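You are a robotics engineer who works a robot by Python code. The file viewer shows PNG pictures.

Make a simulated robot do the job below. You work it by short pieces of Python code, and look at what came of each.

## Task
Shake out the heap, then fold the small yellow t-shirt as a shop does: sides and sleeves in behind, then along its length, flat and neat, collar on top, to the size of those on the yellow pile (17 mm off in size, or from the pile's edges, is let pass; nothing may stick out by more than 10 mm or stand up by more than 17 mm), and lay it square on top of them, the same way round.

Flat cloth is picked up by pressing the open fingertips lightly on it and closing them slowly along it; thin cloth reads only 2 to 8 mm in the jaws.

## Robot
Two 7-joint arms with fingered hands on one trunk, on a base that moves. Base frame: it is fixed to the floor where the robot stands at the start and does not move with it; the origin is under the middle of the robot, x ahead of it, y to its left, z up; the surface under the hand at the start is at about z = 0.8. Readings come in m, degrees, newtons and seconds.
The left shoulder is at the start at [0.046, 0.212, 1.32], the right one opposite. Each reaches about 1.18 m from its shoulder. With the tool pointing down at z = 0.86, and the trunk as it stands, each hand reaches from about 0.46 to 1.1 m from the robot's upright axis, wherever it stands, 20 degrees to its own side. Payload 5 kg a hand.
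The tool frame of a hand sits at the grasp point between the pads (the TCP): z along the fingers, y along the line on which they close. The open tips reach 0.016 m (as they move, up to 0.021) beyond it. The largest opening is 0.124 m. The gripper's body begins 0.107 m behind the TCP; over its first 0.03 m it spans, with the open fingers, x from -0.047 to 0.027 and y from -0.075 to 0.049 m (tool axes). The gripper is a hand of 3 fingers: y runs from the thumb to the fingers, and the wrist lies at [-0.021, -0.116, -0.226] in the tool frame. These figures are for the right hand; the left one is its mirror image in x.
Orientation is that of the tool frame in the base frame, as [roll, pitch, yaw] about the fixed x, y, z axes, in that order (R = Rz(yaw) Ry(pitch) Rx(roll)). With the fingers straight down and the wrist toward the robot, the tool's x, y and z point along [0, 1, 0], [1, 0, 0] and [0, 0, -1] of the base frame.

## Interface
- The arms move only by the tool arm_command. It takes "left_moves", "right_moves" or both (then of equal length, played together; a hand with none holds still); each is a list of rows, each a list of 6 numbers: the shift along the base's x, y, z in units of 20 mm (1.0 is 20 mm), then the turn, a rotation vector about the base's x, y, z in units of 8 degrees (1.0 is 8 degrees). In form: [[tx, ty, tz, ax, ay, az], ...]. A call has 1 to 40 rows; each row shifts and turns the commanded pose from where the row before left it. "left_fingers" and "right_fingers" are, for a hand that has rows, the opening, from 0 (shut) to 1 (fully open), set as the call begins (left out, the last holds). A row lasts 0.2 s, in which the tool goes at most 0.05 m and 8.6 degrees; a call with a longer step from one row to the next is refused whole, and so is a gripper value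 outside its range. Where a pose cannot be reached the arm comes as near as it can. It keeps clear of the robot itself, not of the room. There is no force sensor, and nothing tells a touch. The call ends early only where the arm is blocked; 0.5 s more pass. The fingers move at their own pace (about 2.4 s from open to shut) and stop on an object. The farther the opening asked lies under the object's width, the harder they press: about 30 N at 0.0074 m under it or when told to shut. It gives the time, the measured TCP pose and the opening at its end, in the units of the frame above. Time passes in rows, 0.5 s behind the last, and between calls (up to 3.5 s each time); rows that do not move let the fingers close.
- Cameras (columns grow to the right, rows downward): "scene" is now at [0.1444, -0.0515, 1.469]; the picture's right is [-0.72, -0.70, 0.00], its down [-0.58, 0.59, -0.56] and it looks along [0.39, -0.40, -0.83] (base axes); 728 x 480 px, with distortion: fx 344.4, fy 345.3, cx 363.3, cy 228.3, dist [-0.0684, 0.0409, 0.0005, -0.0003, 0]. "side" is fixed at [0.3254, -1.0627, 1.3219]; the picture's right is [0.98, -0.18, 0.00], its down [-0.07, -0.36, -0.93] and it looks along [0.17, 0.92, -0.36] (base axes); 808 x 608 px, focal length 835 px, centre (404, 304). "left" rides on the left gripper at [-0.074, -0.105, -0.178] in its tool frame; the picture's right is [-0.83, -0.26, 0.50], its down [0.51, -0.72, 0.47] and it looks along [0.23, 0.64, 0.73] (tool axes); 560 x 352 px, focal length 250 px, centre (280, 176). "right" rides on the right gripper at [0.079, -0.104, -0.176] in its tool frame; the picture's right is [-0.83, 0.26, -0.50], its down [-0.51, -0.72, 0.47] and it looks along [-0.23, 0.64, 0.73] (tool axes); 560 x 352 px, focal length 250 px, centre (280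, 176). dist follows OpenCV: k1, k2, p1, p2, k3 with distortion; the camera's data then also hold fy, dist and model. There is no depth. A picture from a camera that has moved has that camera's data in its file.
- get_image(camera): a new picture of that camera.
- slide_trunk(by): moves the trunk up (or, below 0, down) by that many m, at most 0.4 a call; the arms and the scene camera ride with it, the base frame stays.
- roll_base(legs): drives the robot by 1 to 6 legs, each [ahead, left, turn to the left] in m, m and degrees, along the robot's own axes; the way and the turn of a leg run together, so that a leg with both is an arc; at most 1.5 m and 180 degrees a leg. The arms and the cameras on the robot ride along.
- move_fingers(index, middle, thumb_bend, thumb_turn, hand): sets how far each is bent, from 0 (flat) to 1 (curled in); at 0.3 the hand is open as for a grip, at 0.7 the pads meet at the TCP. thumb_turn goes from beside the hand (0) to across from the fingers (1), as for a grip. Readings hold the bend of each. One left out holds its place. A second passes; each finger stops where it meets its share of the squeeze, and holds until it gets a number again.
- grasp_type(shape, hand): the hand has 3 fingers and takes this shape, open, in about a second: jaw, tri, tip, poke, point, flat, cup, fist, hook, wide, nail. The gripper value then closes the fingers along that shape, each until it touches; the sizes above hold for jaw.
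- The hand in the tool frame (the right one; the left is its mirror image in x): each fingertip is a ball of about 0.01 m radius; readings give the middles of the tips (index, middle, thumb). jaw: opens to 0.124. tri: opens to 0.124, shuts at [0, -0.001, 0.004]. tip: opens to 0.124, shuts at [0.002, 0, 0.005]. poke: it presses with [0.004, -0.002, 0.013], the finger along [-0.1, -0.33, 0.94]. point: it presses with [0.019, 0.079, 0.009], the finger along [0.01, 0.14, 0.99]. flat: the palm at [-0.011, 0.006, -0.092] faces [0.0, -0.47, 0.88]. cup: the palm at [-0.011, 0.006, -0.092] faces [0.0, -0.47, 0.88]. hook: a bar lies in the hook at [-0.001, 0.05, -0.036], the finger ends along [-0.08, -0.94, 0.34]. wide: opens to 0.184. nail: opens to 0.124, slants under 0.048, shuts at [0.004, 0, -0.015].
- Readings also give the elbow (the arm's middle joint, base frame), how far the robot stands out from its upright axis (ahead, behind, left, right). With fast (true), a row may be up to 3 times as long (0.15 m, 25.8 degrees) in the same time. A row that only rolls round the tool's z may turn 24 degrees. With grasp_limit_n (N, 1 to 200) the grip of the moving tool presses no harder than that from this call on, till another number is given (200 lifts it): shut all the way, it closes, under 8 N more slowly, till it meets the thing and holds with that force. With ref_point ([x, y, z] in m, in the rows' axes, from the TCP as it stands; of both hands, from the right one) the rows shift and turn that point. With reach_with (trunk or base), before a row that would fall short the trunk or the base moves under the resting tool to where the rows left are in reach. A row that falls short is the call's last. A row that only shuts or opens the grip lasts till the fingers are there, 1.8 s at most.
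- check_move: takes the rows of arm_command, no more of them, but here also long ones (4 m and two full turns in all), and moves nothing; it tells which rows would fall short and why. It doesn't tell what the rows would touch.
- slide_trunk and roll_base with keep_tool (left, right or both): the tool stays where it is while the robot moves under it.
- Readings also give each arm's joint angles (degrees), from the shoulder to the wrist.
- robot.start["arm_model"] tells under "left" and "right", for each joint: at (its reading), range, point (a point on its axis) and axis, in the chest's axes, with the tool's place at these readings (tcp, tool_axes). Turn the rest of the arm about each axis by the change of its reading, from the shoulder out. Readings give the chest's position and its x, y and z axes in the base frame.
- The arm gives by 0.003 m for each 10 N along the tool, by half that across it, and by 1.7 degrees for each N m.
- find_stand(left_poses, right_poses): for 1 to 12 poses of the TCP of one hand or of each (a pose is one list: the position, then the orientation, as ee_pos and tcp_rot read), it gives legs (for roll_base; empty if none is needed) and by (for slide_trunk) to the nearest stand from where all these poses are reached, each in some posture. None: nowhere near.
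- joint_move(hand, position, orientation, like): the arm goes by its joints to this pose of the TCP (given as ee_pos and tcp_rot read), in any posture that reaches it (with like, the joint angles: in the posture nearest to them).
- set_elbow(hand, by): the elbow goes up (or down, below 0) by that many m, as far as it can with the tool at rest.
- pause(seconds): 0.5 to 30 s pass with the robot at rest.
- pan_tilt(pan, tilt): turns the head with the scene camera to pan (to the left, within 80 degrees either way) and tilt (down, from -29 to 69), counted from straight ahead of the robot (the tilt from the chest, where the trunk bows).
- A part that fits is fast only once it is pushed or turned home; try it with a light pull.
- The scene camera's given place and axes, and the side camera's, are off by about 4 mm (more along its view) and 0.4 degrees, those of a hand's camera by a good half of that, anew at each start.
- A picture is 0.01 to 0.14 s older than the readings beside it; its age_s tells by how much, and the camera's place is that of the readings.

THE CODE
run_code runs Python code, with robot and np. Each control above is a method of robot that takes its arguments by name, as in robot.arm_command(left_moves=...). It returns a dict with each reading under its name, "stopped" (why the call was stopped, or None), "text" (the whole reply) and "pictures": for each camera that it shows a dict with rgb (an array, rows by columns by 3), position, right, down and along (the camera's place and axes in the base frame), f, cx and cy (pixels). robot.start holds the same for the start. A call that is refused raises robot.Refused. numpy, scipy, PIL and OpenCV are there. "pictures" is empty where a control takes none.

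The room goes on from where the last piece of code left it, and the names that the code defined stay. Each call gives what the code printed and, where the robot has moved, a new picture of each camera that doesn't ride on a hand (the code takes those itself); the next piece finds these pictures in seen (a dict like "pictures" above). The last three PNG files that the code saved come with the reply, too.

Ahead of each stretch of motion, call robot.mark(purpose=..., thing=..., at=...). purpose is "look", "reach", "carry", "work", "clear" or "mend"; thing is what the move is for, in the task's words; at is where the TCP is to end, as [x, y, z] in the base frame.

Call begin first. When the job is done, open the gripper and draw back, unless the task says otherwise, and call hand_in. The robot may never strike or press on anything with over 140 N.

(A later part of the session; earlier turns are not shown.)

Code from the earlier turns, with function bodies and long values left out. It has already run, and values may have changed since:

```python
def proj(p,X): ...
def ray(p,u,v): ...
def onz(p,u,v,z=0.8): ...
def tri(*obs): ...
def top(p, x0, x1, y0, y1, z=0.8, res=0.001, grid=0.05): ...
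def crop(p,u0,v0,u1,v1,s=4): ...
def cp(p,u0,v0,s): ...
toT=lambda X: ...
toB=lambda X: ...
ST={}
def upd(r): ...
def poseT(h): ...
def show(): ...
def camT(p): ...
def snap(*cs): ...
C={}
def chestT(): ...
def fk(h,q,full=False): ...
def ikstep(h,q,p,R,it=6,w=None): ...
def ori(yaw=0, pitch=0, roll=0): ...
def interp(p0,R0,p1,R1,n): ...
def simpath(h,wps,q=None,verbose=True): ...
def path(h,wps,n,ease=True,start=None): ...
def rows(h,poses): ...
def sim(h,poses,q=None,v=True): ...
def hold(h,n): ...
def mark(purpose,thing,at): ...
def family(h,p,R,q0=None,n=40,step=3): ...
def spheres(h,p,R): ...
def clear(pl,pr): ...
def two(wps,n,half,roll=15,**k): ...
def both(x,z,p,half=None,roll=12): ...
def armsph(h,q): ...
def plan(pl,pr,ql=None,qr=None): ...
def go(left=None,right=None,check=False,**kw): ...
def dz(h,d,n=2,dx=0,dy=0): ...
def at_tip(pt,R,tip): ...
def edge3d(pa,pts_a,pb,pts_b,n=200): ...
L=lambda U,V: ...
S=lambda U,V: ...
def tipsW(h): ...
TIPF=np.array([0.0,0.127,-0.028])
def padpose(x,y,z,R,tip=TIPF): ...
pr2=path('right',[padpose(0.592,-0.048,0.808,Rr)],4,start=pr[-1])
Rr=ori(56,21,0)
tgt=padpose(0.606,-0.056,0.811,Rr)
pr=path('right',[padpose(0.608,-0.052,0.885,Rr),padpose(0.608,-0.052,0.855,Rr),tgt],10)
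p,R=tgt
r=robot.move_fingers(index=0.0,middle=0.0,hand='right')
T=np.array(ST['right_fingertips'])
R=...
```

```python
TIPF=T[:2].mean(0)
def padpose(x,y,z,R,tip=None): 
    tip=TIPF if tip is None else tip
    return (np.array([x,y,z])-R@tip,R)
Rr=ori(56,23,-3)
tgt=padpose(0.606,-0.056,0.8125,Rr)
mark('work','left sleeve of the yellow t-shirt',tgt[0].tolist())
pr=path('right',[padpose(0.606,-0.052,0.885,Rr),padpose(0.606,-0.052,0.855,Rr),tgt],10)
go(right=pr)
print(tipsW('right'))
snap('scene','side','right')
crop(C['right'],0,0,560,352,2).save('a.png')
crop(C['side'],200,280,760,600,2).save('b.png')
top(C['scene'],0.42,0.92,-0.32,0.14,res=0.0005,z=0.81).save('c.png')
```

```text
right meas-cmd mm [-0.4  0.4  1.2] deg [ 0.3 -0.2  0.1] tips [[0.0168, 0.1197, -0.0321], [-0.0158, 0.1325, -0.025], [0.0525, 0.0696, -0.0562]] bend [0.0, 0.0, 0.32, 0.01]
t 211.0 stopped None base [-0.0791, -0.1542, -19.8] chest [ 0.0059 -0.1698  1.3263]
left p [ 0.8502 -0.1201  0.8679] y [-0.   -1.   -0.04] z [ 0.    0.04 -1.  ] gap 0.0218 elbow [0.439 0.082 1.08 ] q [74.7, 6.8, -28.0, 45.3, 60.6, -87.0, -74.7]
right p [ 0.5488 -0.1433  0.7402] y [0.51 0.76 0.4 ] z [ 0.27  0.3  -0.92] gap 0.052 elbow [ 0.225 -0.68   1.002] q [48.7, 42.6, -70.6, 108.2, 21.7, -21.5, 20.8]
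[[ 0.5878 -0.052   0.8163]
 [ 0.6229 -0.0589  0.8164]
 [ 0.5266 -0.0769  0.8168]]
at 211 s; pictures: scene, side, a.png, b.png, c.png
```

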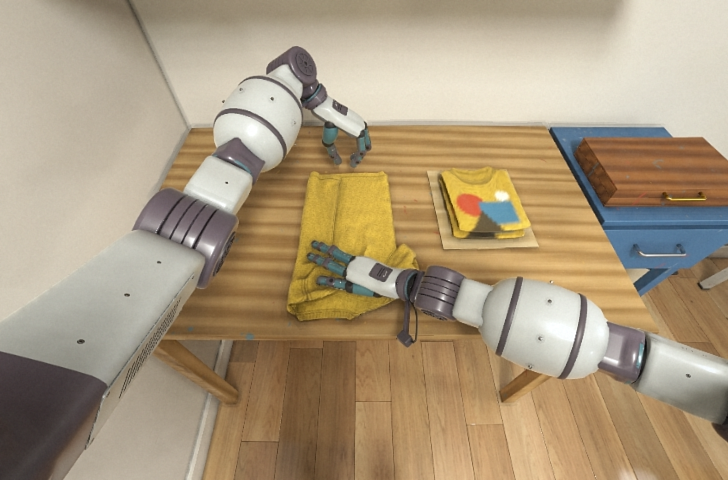

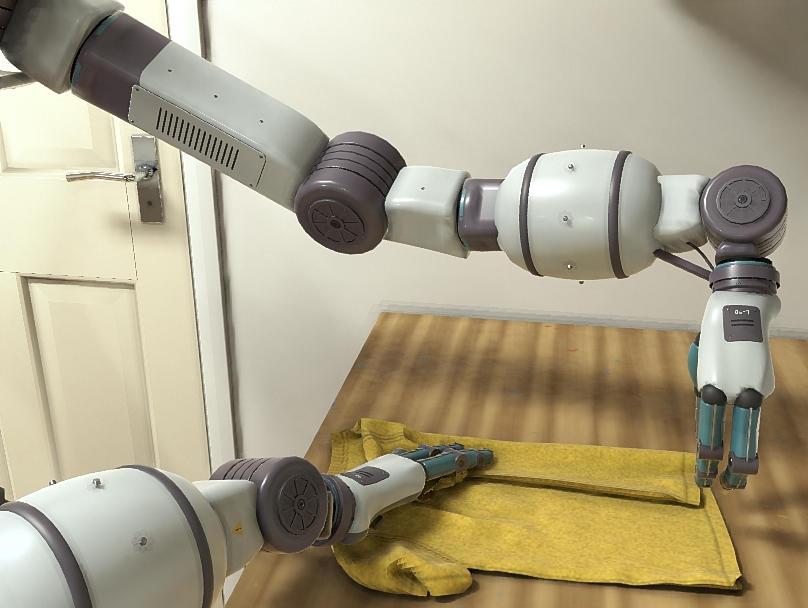

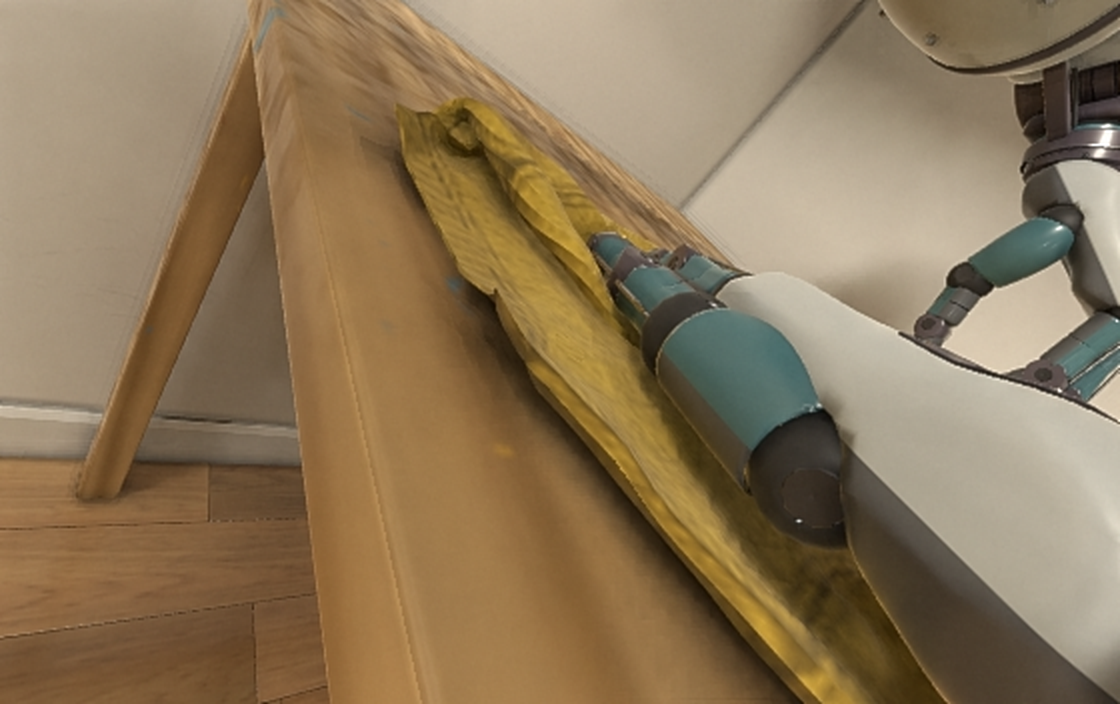

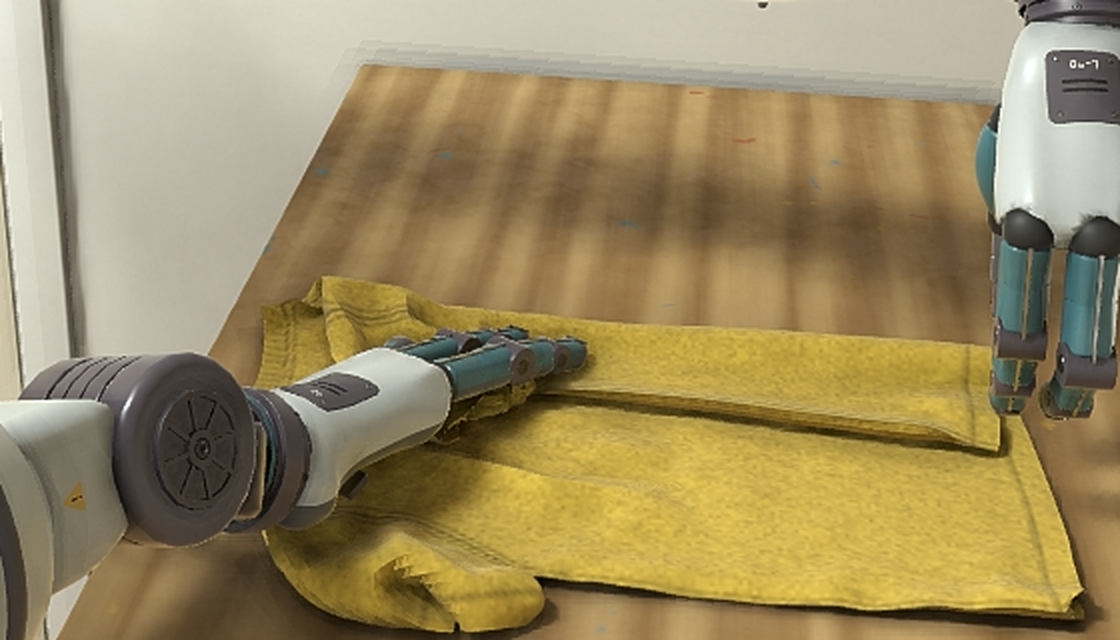

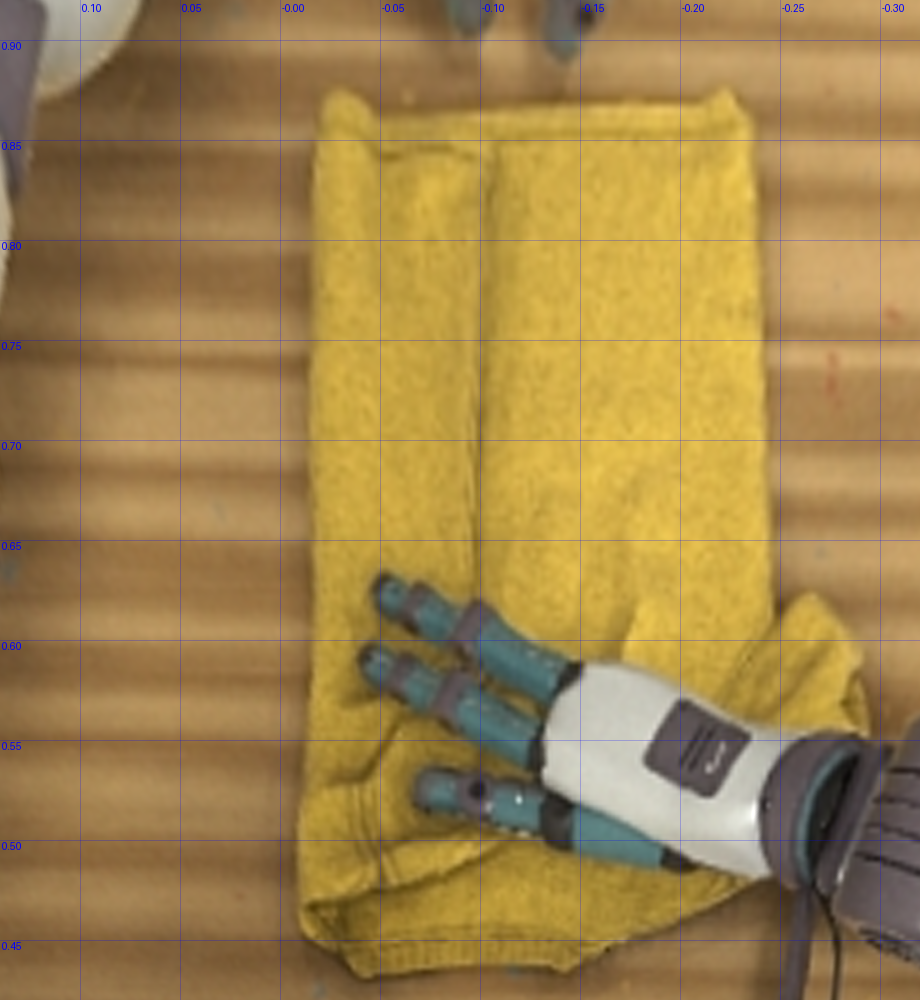

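```python
Rr2=ori(66,23,-3)
tgt=padpose(0.503,-0.018,0.8125,Rr2)
mark('work','left sleeve of the yellow t-shirt',tgt[0].tolist())
pr=path('right',[padpose(0.604,-0.056,0.852,Rr),padpose(0.55,-0.035,0.862,Rr2),padpose(0.503,-0.018,0.85,Rr2),tgt],11)
plan(hold('left',11),pr)
go(right=pr)
print(tipsW('right'))
snap('scene','side','right')
crop(C['right'],100,0,460,252,3).save('a.png')
crop(C['side'],280,380,600,600,4).save('b.png')
top(C['scene'],0.42,0.92,-0.32,0.14,res=0.0005,z=0.81).save('c.png')
```

```text
arm-arm 0.195  maxY 0.147 elbowY 0.082 table 0.002 under shelf z 1.17 err 0.0000 q6 -87 
   ql [ 75.   7. -28.  45.  61. -87. -75.] qr [ 50.  44. -78. 114.  24. -20.  16.] elbows [0.44 0.08 1.08] [ 0.22 -0.69  1.01]
right meas-cmd mm [-0.5 -0.2  0.9] deg [ 0.3  0.  -0.2] tips [[0.0164, 0.1209, -0.0322], [-0.0158, 0.1325, -0.025], [0.0525, 0.0696, -0.0562]] bend [0.0, 0.0, 0.32, 0.01]
t 213.6 stopped None base [-0.0791, -0.1542, -19.8] chest [ 0.0061 -0.17    1.3263]
left p [ 0.8503 -0.1203  0.8679] y [-0.   -1.   -0.04] z [ 0.    0.04 -1.  ] gap 0.0218 elbow [0.439 0.082 1.08 ] q [74.7, 6.8, -28.0, 45.3, 60.5, -87.0, -74.7]
right p [ 0.4617 -0.1144  0.7399] y [0.38 0.84 0.4 ] z [ 0.21  0.34 -0.92] gap 0.0523 elbow [ 0.218 -0.691  1.007] q [48.8, 44.3, -76.6, 114.0, 24.1, -20.2, 14.8]
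[[ 0.4859 -0.017   0.8165]
 [ 0.5209 -0.0187  0.8159]
 [ 0.429  -0.0527  0.8166]]
at 214 s; pictures: scene, side, a.png, b.png, c.png
```

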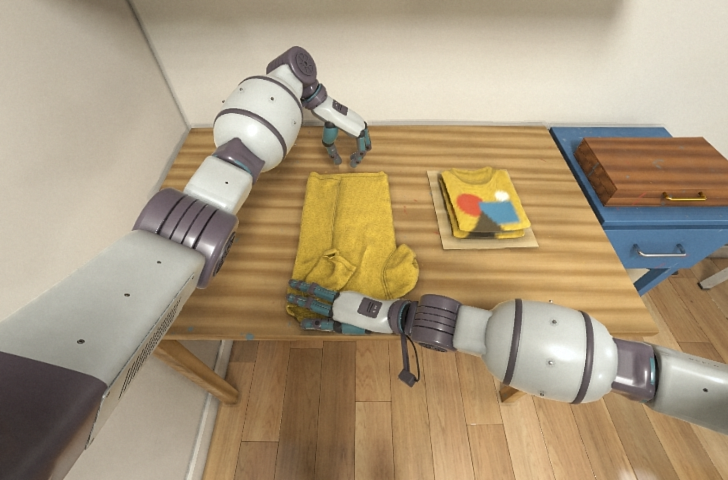

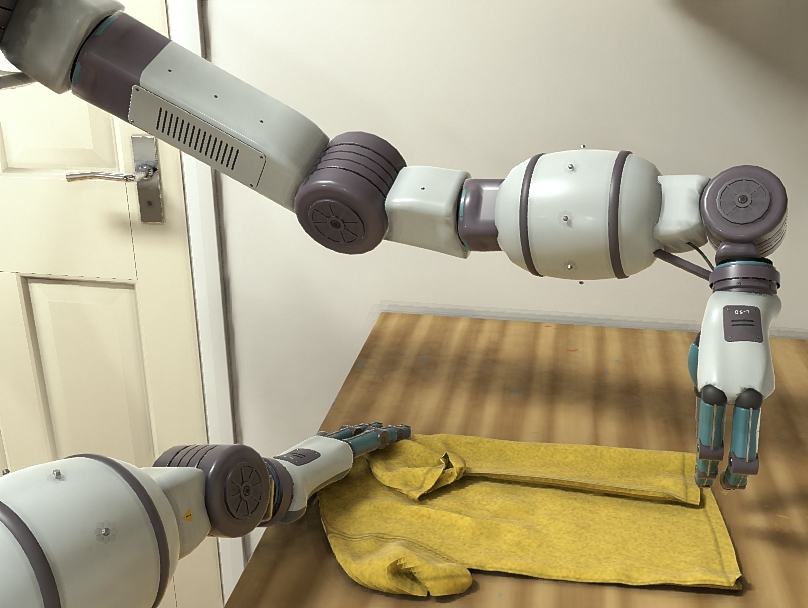

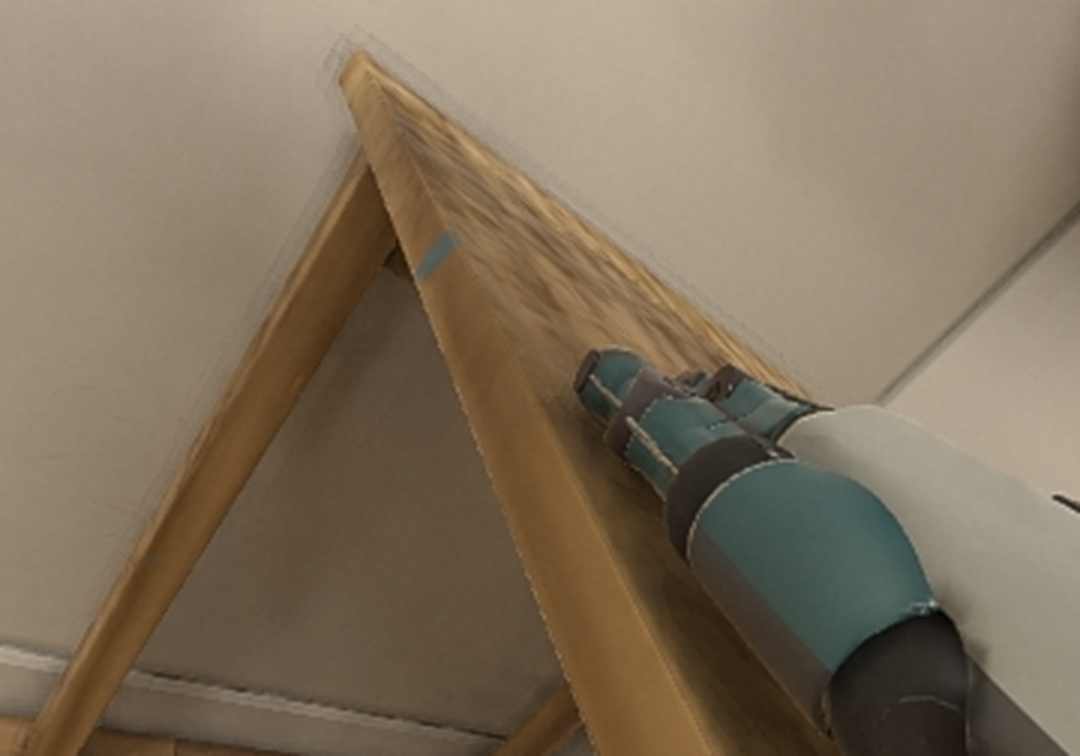

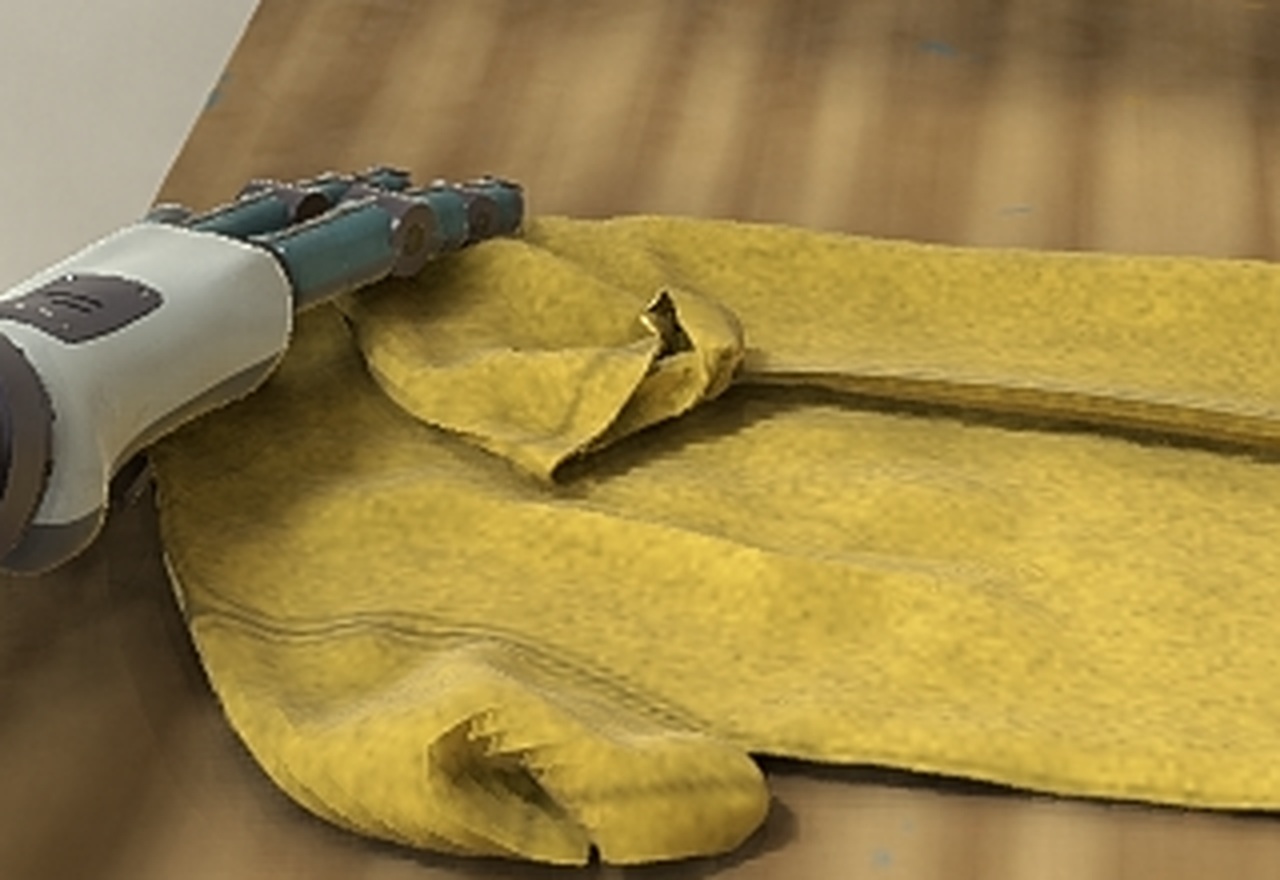

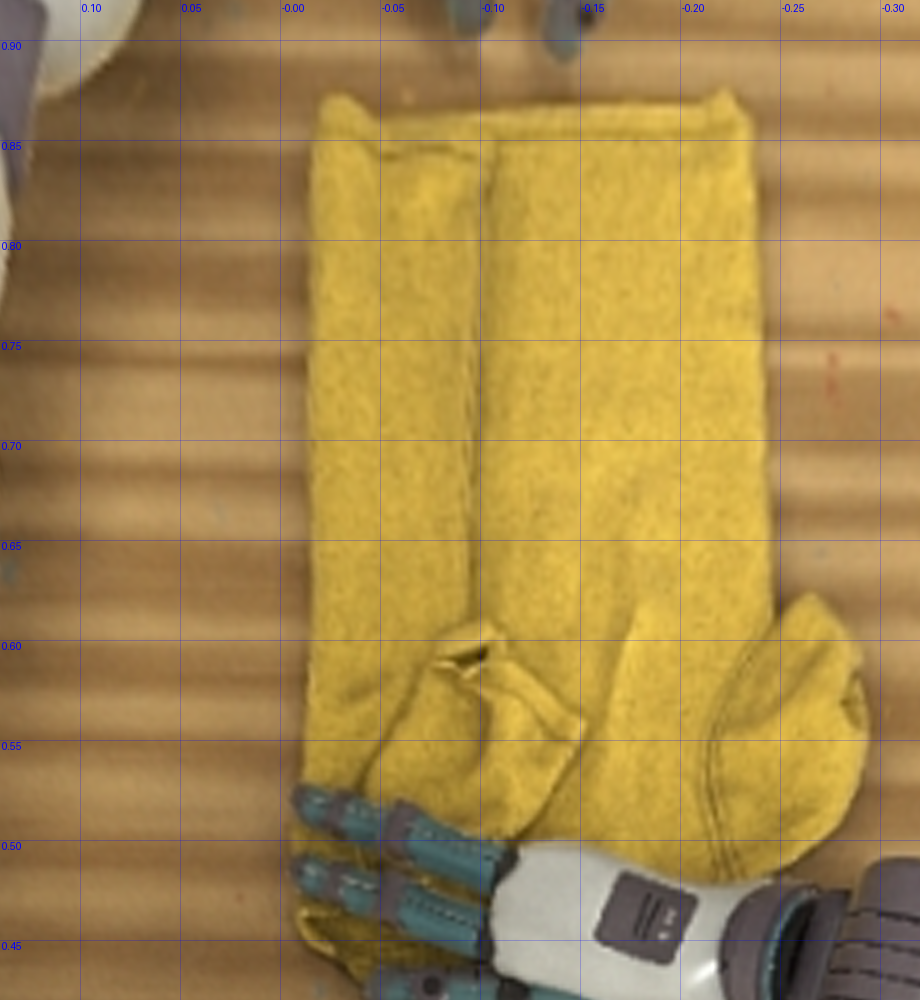

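```python
Rs=ori(74,21,-3)
for yaw,pit,rol in [(0,0,0),(10,0,0),(-15,0,0),(0,0,-10),(0,0,10)]:
    Rl=ori(yaw,pit,rol)
    pl=path('left',[(np.array([0.72,-0.04,0.90]),ori(-45,0,0)),(np.array([0.575,-0.028,0.885]),Rl),(np.array([0.56,-0.032,0.85]),Rl),(np.array([0.56,-0.032,0.824]),Rl)],20)
    pr=path('right',[padpose(0.503,-0.022,0.855,Rr2),padpose(0.55,-0.10,0.875,Rs),padpose(0.572,-0.075,0.86,Rs)],20)
    print(yaw,pit,rol); plan(pl,pr)
```

```text
0 0 0
arm-arm 0.086  maxY 0.264 elbowY 0.199 table 0.008 under shelf z 1.19 err 0.0000 q6 -94 
   ql [ 22.  16. -18. 123.   3. -86.  24.] qr [  89.   47. -112.  108.   62.   -3.   -3.] elbows [0.08 0.17 0.86] [ 0.35 -0.71  1.19]
10 0 0
arm-arm 0.086  maxY 0.263 elbowY 0.198 table 0.008 under shelf z 1.19 err 0.0000 q6 -97 
   ql [ 22.  14. -19. 123.  -5. -90.  32.] qr [  89.   47. -112.  108.   62.   -3.   -3.] elbows [0.09 0.15 0.86] [ 0.35 -0.71  1.19]
-15 0 0
arm-arm 0.082  maxY 0.271 elbowY 0.206 table 0.008 under shelf z 1.19 err 0.0000 q6 -90 
   ql [ 22.  20. -17. 122.  15. -82.  11.] qr [  89.   47. -112.  108.   62.   -3.   -3.] elbows [0.09 0.19 0.87] [ 0.35 -0.71  1.19]
0 0 -10
arm-arm 0.086  maxY 0.263 elbowY 0.198 table 0.008 under shelf z 1.19 err 0.0000 q6 -89 
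   ql [ 19.  15. -11. 123.  12. -82.  23.] qr [  89.   47. -112.  108.   62.   -3.   -3.] elbows [0.06 0.16 0.86] [ 0.35 -0.71  1.19]
0 0 10
arm-arm 0.070  maxY 0.265 elbowY 0.200 table 0.008 under shelf z 1.19 err 0.0000 q6 -98 
   ql [ 25.  18. -25. 122.  -6. -91.  25.] qr [  89.   47. -112.  108.   62.   -3.   -3.] elbows [0.11 0.17 0.87] [ 0.35 -0.71  1.19]
at 214 s; pictures: none, as the robot has not moved
```

```python
Rs=ori(62,22,-3); Rl=ori(0,0,0)
pl=path('left',[(np.array([0.73,-0.05,0.90]),ori(-45,0,0)),(np.array([0.585,-0.03,0.885]),Rl),(np.array([0.562,-0.031,0.852]),Rl),(np.array([0.562,-0.031,0.826]),Rl)],20)
pr=path('right',[padpose(0.503,-0.024,0.855,Rr2),padpose(0.55,-0.115,0.868,Rs),padpose(0.583,-0.085,0.858,Rs)],10)
pr=pr+[pr[-1]]*10
plan(pl,pr)
mark('work','left sleeve of the yellow t-shirt',[0.562,-0.031,0.826])
go(left=pl,right=pr,lf=0.7)
print(tipsW('left'),tipsW('right'))
snap('scene','side','left')
crop(C['left'],0,0,560,352,2).save('a.png')
crop(C['side'],280,380,600,600,4).save('b.png')
top(C['scene'],0.42,0.92,-0.32,0.14,res=0.0005,z=0.81).save('c.png')
```

```text
arm-arm 0.088  maxY 0.257 elbowY 0.192 table 0.017 under shelf z 1.19 err 0.0000 q6 -94 
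   ql [ 22.  17. -18. 123.   3. -86.  24.] qr [ 59.  50. -79. 114.  35. -19.  14.] elbows [0.09 0.17 0.86] [ 0.25 -0.73  1.07]
left meas-cmd mm [ 0.8 -0.7 -1.1] deg [-0.  -0.  -0.1] tips [[-0.0085, 0.0534, 0.0053], [0.0148, 0.0512, 0.0047], [0.0008, -0.0543, 0.0027]] bend [0.42, 0.43, 0.43, 0.99]
right meas-cmd mm [-0.6 -0.4 -0.4] deg [-0.1  0.   0. ] tips [[0.0158, 0.119, -0.031], [-0.0147, 0.1309, -0.0239], [0.0525, 0.0696, -0.0562]] bend [0.0, 0.0, 0.32, 0.01]
t 218.1 stopped None base [-0.0791, -0.1541, -19.8] chest [ 0.0063 -0.1697  1.3265]
left p [ 0.5628 -0.0317  0.8249] y [ 1. -0.  0.] z [ 0. -0. -1.] gap 0.085 elbow [0.085 0.159 0.859] q [21.7, 15.5, -17.5, 123.0, 2.6, -86.2, 22.9]
right p [ 0.5344 -0.1796  0.7859] y [0.44 0.82 0.37] z [ 0.22  0.3  -0.93] gap 0.0517 elbow [ 0.248 -0.728  1.073] q [59.5, 50.4, -79.6, 113.7, 34.7, -19.0, 14.5]
[[ 0.6162 -0.0403  0.8196]
 [ 0.614  -0.017   0.8202]
 [ 0.5085 -0.0308  0.8222]] [[ 0.5656 -0.0838  0.8582]
 [ 0.599  -0.0867  0.8575]
 [ 0.5065 -0.1141  0.8613]]
at 218 s; pictures: scene, side, a.png, b.png, c.png
```

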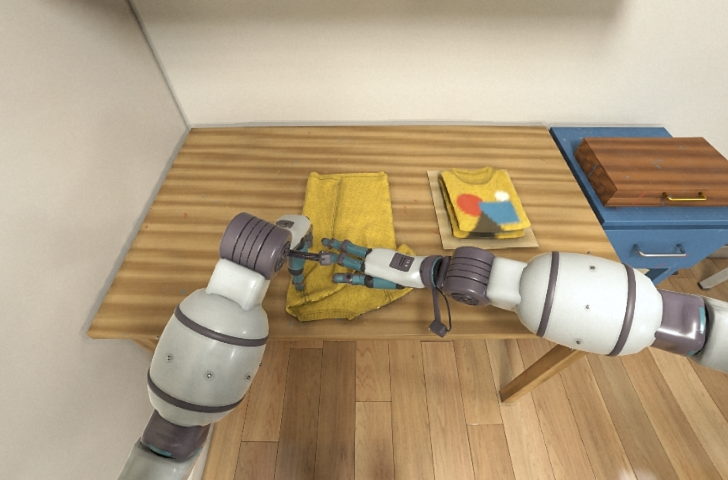

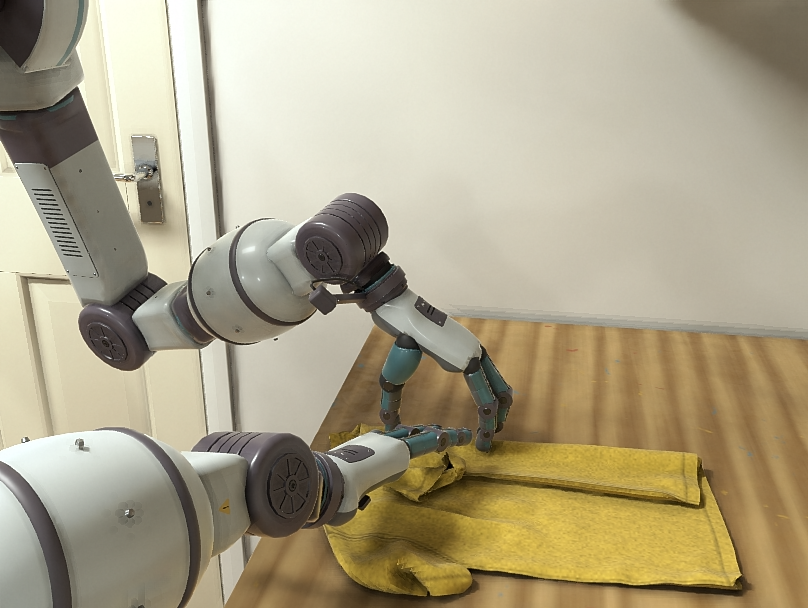

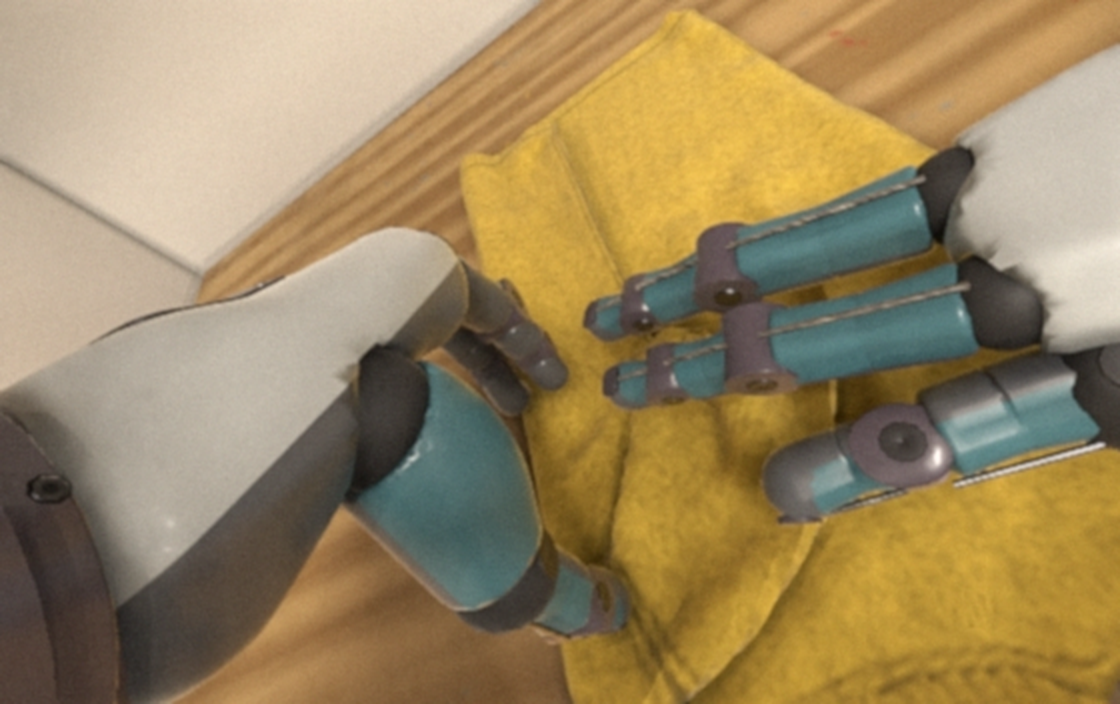

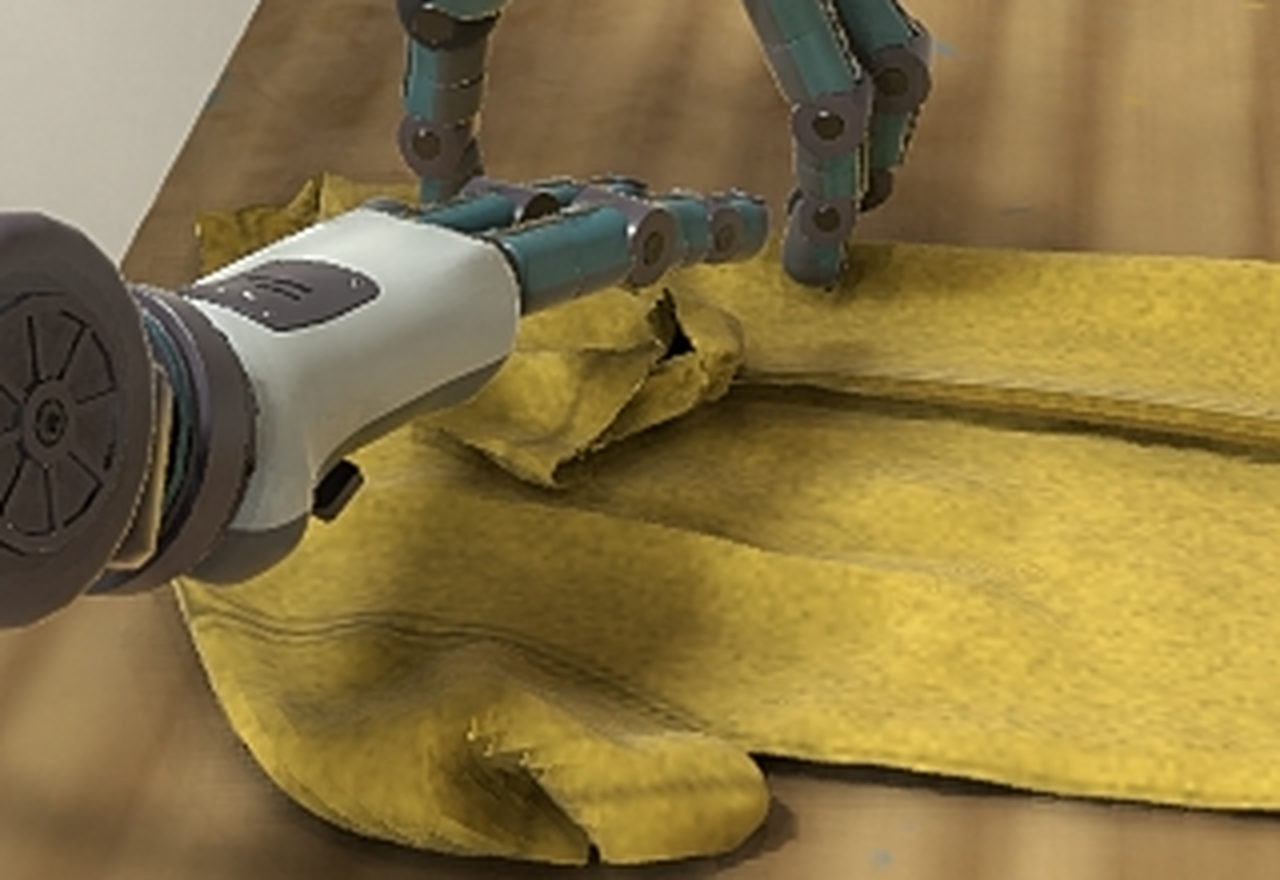

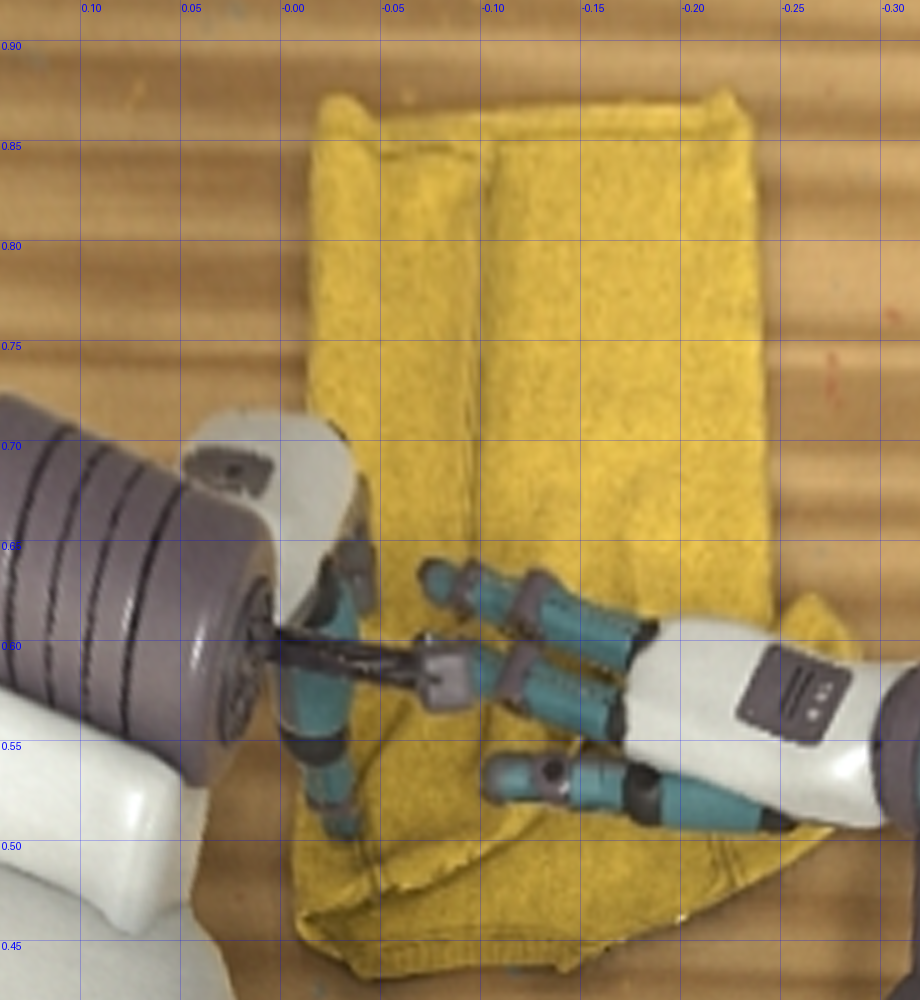

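```python
pl=path('left',[(np.array([0.562,-0.031,0.816]),ori(0,1.3,0))],5)
pr=path('right',[padpose(0.583,-0.066,0.848,Rs),padpose(0.583,-0.068,0.815,Rs)],5)
go(left=pl,right=pr)
print(tipsW('left'),tipsW('right'))
snap('scene','side','left')
crop(C['left'],0,0,560,352,2).save('a.png')
crop(C['side'],280,380,600,600,4).save('b.png')
```

```text
left meas-cmd mm [ 1.1 -0.2  1.2] deg [ 0.   0.3 -0.1] tips [[-0.0085, 0.0534, 0.0053], [0.0146, 0.0523, 0.0051], [0.0006, -0.0536, 0.0034]] bend [0.42, 0.42, 0.43, 0.99]
right meas-cmd mm [-1.  -0.4  0.8] deg [ 0.2 -0.1  0. ] tips [[0.017, 0.1196, -0.0308], [-0.0148, 0.1323, -0.0246], [0.0525, 0.0696, -0.0562]] bend [0.0, 0.0, 0.32, 0.01]
t 219.5 stopped None base [-0.0791, -0.1541, -19.8] chest [ 0.0059 -0.1698  1.3266]
left p [ 0.5631 -0.0312  0.8172] y [ 1.   -0.    0.02] z [ 0.02 -0.   -1.  ] gap 0.0858 elbow [0.077 0.161 0.858] q [20.8, 15.7, -17.7, 122.6, 1.8, -84.0, 23.1]
right p [ 0.5341 -0.1626  0.7441] y [0.43 0.82 0.38] z [ 0.22  0.31 -0.92] gap 0.052 elbow [ 0.246 -0.705  1.044] q [56.1, 46.7, -79.0, 108.9, 31.9, -16.8, 13.9]
[[ 0.6165 -0.0398  0.8128]
 [ 0.6155 -0.0167  0.813 ]
 [ 0.5095 -0.0305  0.8129]] [[ 0.5642 -0.0661  0.8171]
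 [ 0.5988 -0.0693  0.8177]
 [ 0.5058 -0.0976  0.8198]]
at 220 s; pictures: scene, side, a.png, b.png
```

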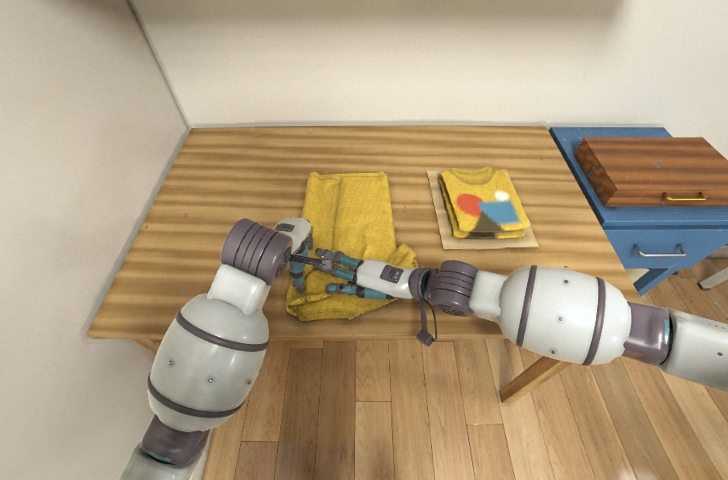

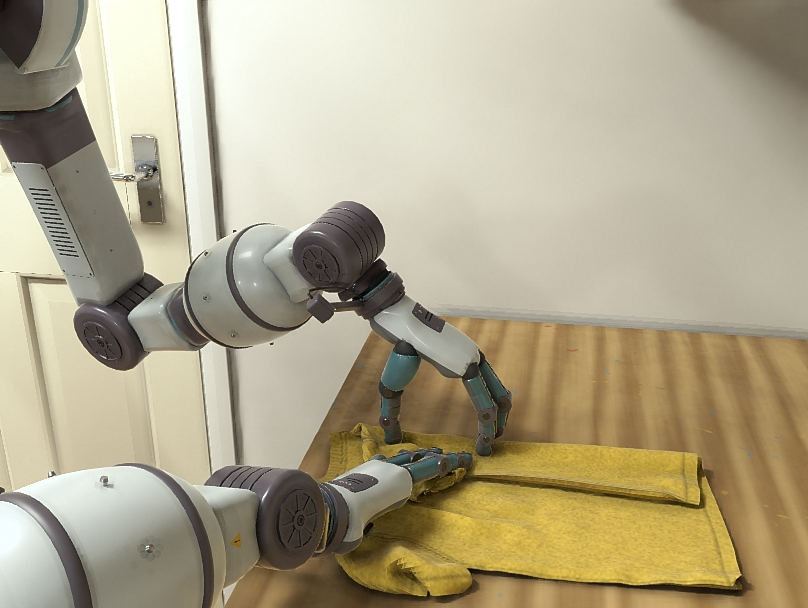

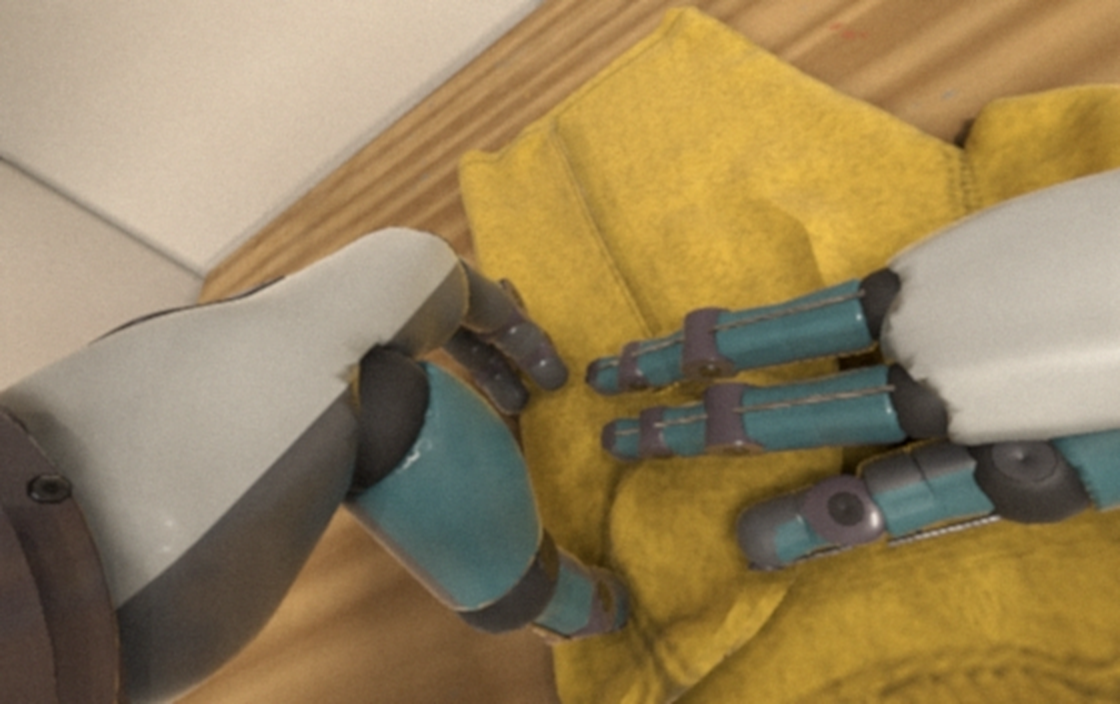

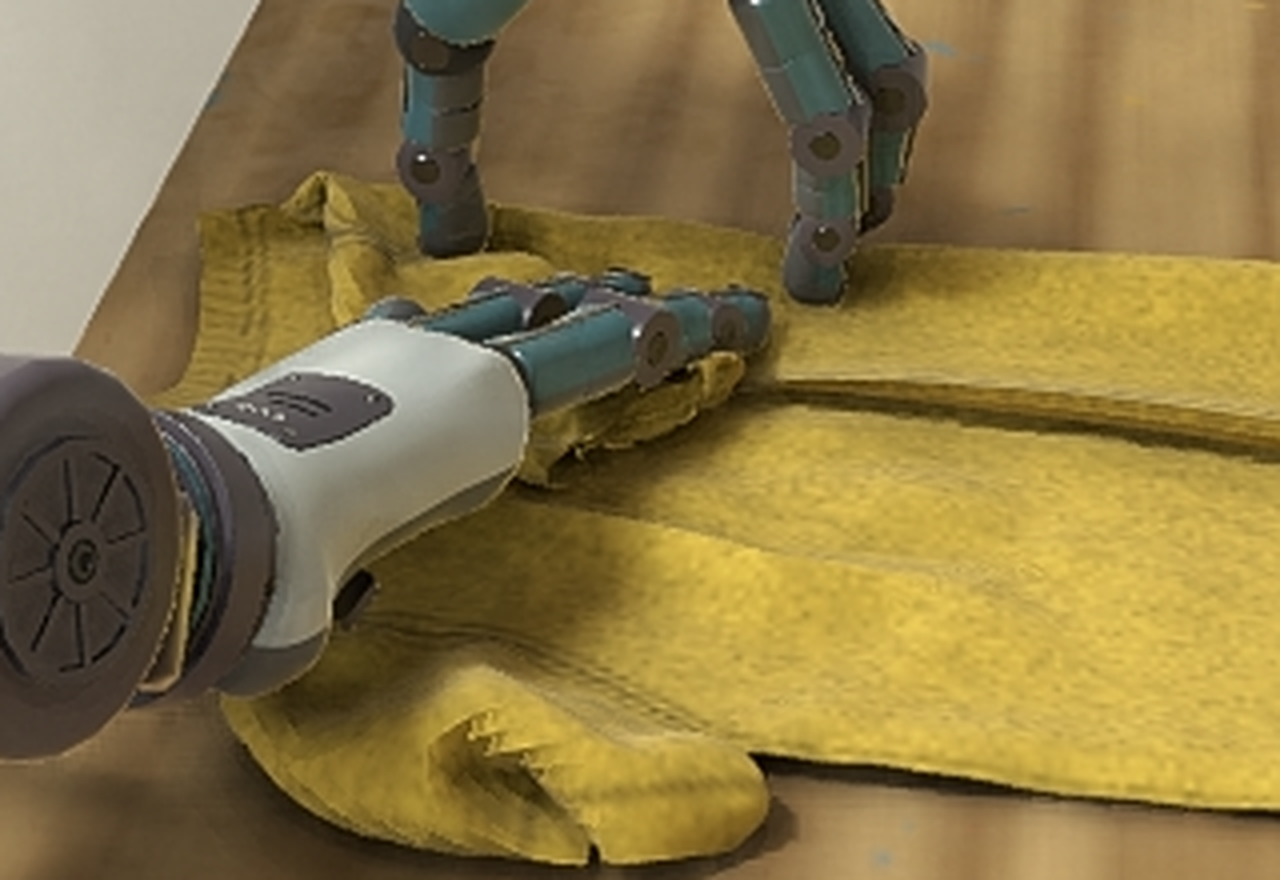

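```python
pl=path('left',[(np.array([0.562,-0.031,0.8135]),ori(0,1.3,0))],2)
pl=pl+[pl[-1]]*6
pr=path('right',[padpose(0.583,-0.072,0.8165,Rs),padpose(0.585,-0.118,0.8165,Rs)],8)
mark('work','left sleeve of the yellow t-shirt',pr[-1][0].tolist())
go(left=pl,right=pr)
print(tipsW('left'),tipsW('right'))
snap('scene','side','left')
crop(C['left'],0,0,560,352,2).save('a.png')
crop(C['side'],280,380,600,600,4).save('b.png')
top(C['scene'],0.42,0.92,-0.32,0.14,res=0.0005,z=0.81).save('c.png')
```

```text
left meas-cmd mm [ 0.2 -0.6  3.4] deg [ 0.   0.5 -0.1] tips [[-0.0096, 0.0452, 0.0055], [0.0157, 0.0462, 0.0052], [0.0011, -0.0493, 0.0041]] bend [0.48, 0.47, 0.46, 1.0]
right meas-cmd mm [-1.2 -0.4 -0.6] deg [-0.1 -0.1 -0.1] tips [[0.017, 0.1196, -0.0308], [-0.0159, 0.1307, -0.0243], [0.0525, 0.0696, -0.0562]] bend [0.0, 0.0, 0.32, 0.01]
t 221.6 stopped None base [-0.0791, -0.1542, -19.8] chest [ 0.0055 -0.1701  1.3265]
left p [ 0.5622 -0.0316  0.8169] y [ 1.   -0.    0.01] z [ 0.01 -0.   -1.  ] gap 0.0736 elbow [0.079 0.16  0.858] q [20.8, 15.6, -17.7, 122.6, 1.9, -84.3, 23.1]
right p [ 0.5358 -0.2127  0.7442] y [0.44 0.82 0.37] z [ 0.22  0.3  -0.93] gap 0.0517 elbow [ 0.24  -0.736  1.079] q [59.6, 51.9, -83.3, 109.0, 36.2, -11.8, 11.8]
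[[ 0.6074 -0.0413  0.812 ]
 [ 0.6084 -0.016   0.8123]
 [ 0.5129 -0.0305  0.8121]] [[ 0.5662 -0.1159  0.8166]
 [ 0.6012 -0.1208  0.8164]
 [ 0.5078 -0.1472  0.8196]]
at 222 s; pictures: scene, side, a.png, b.png, c.png
```

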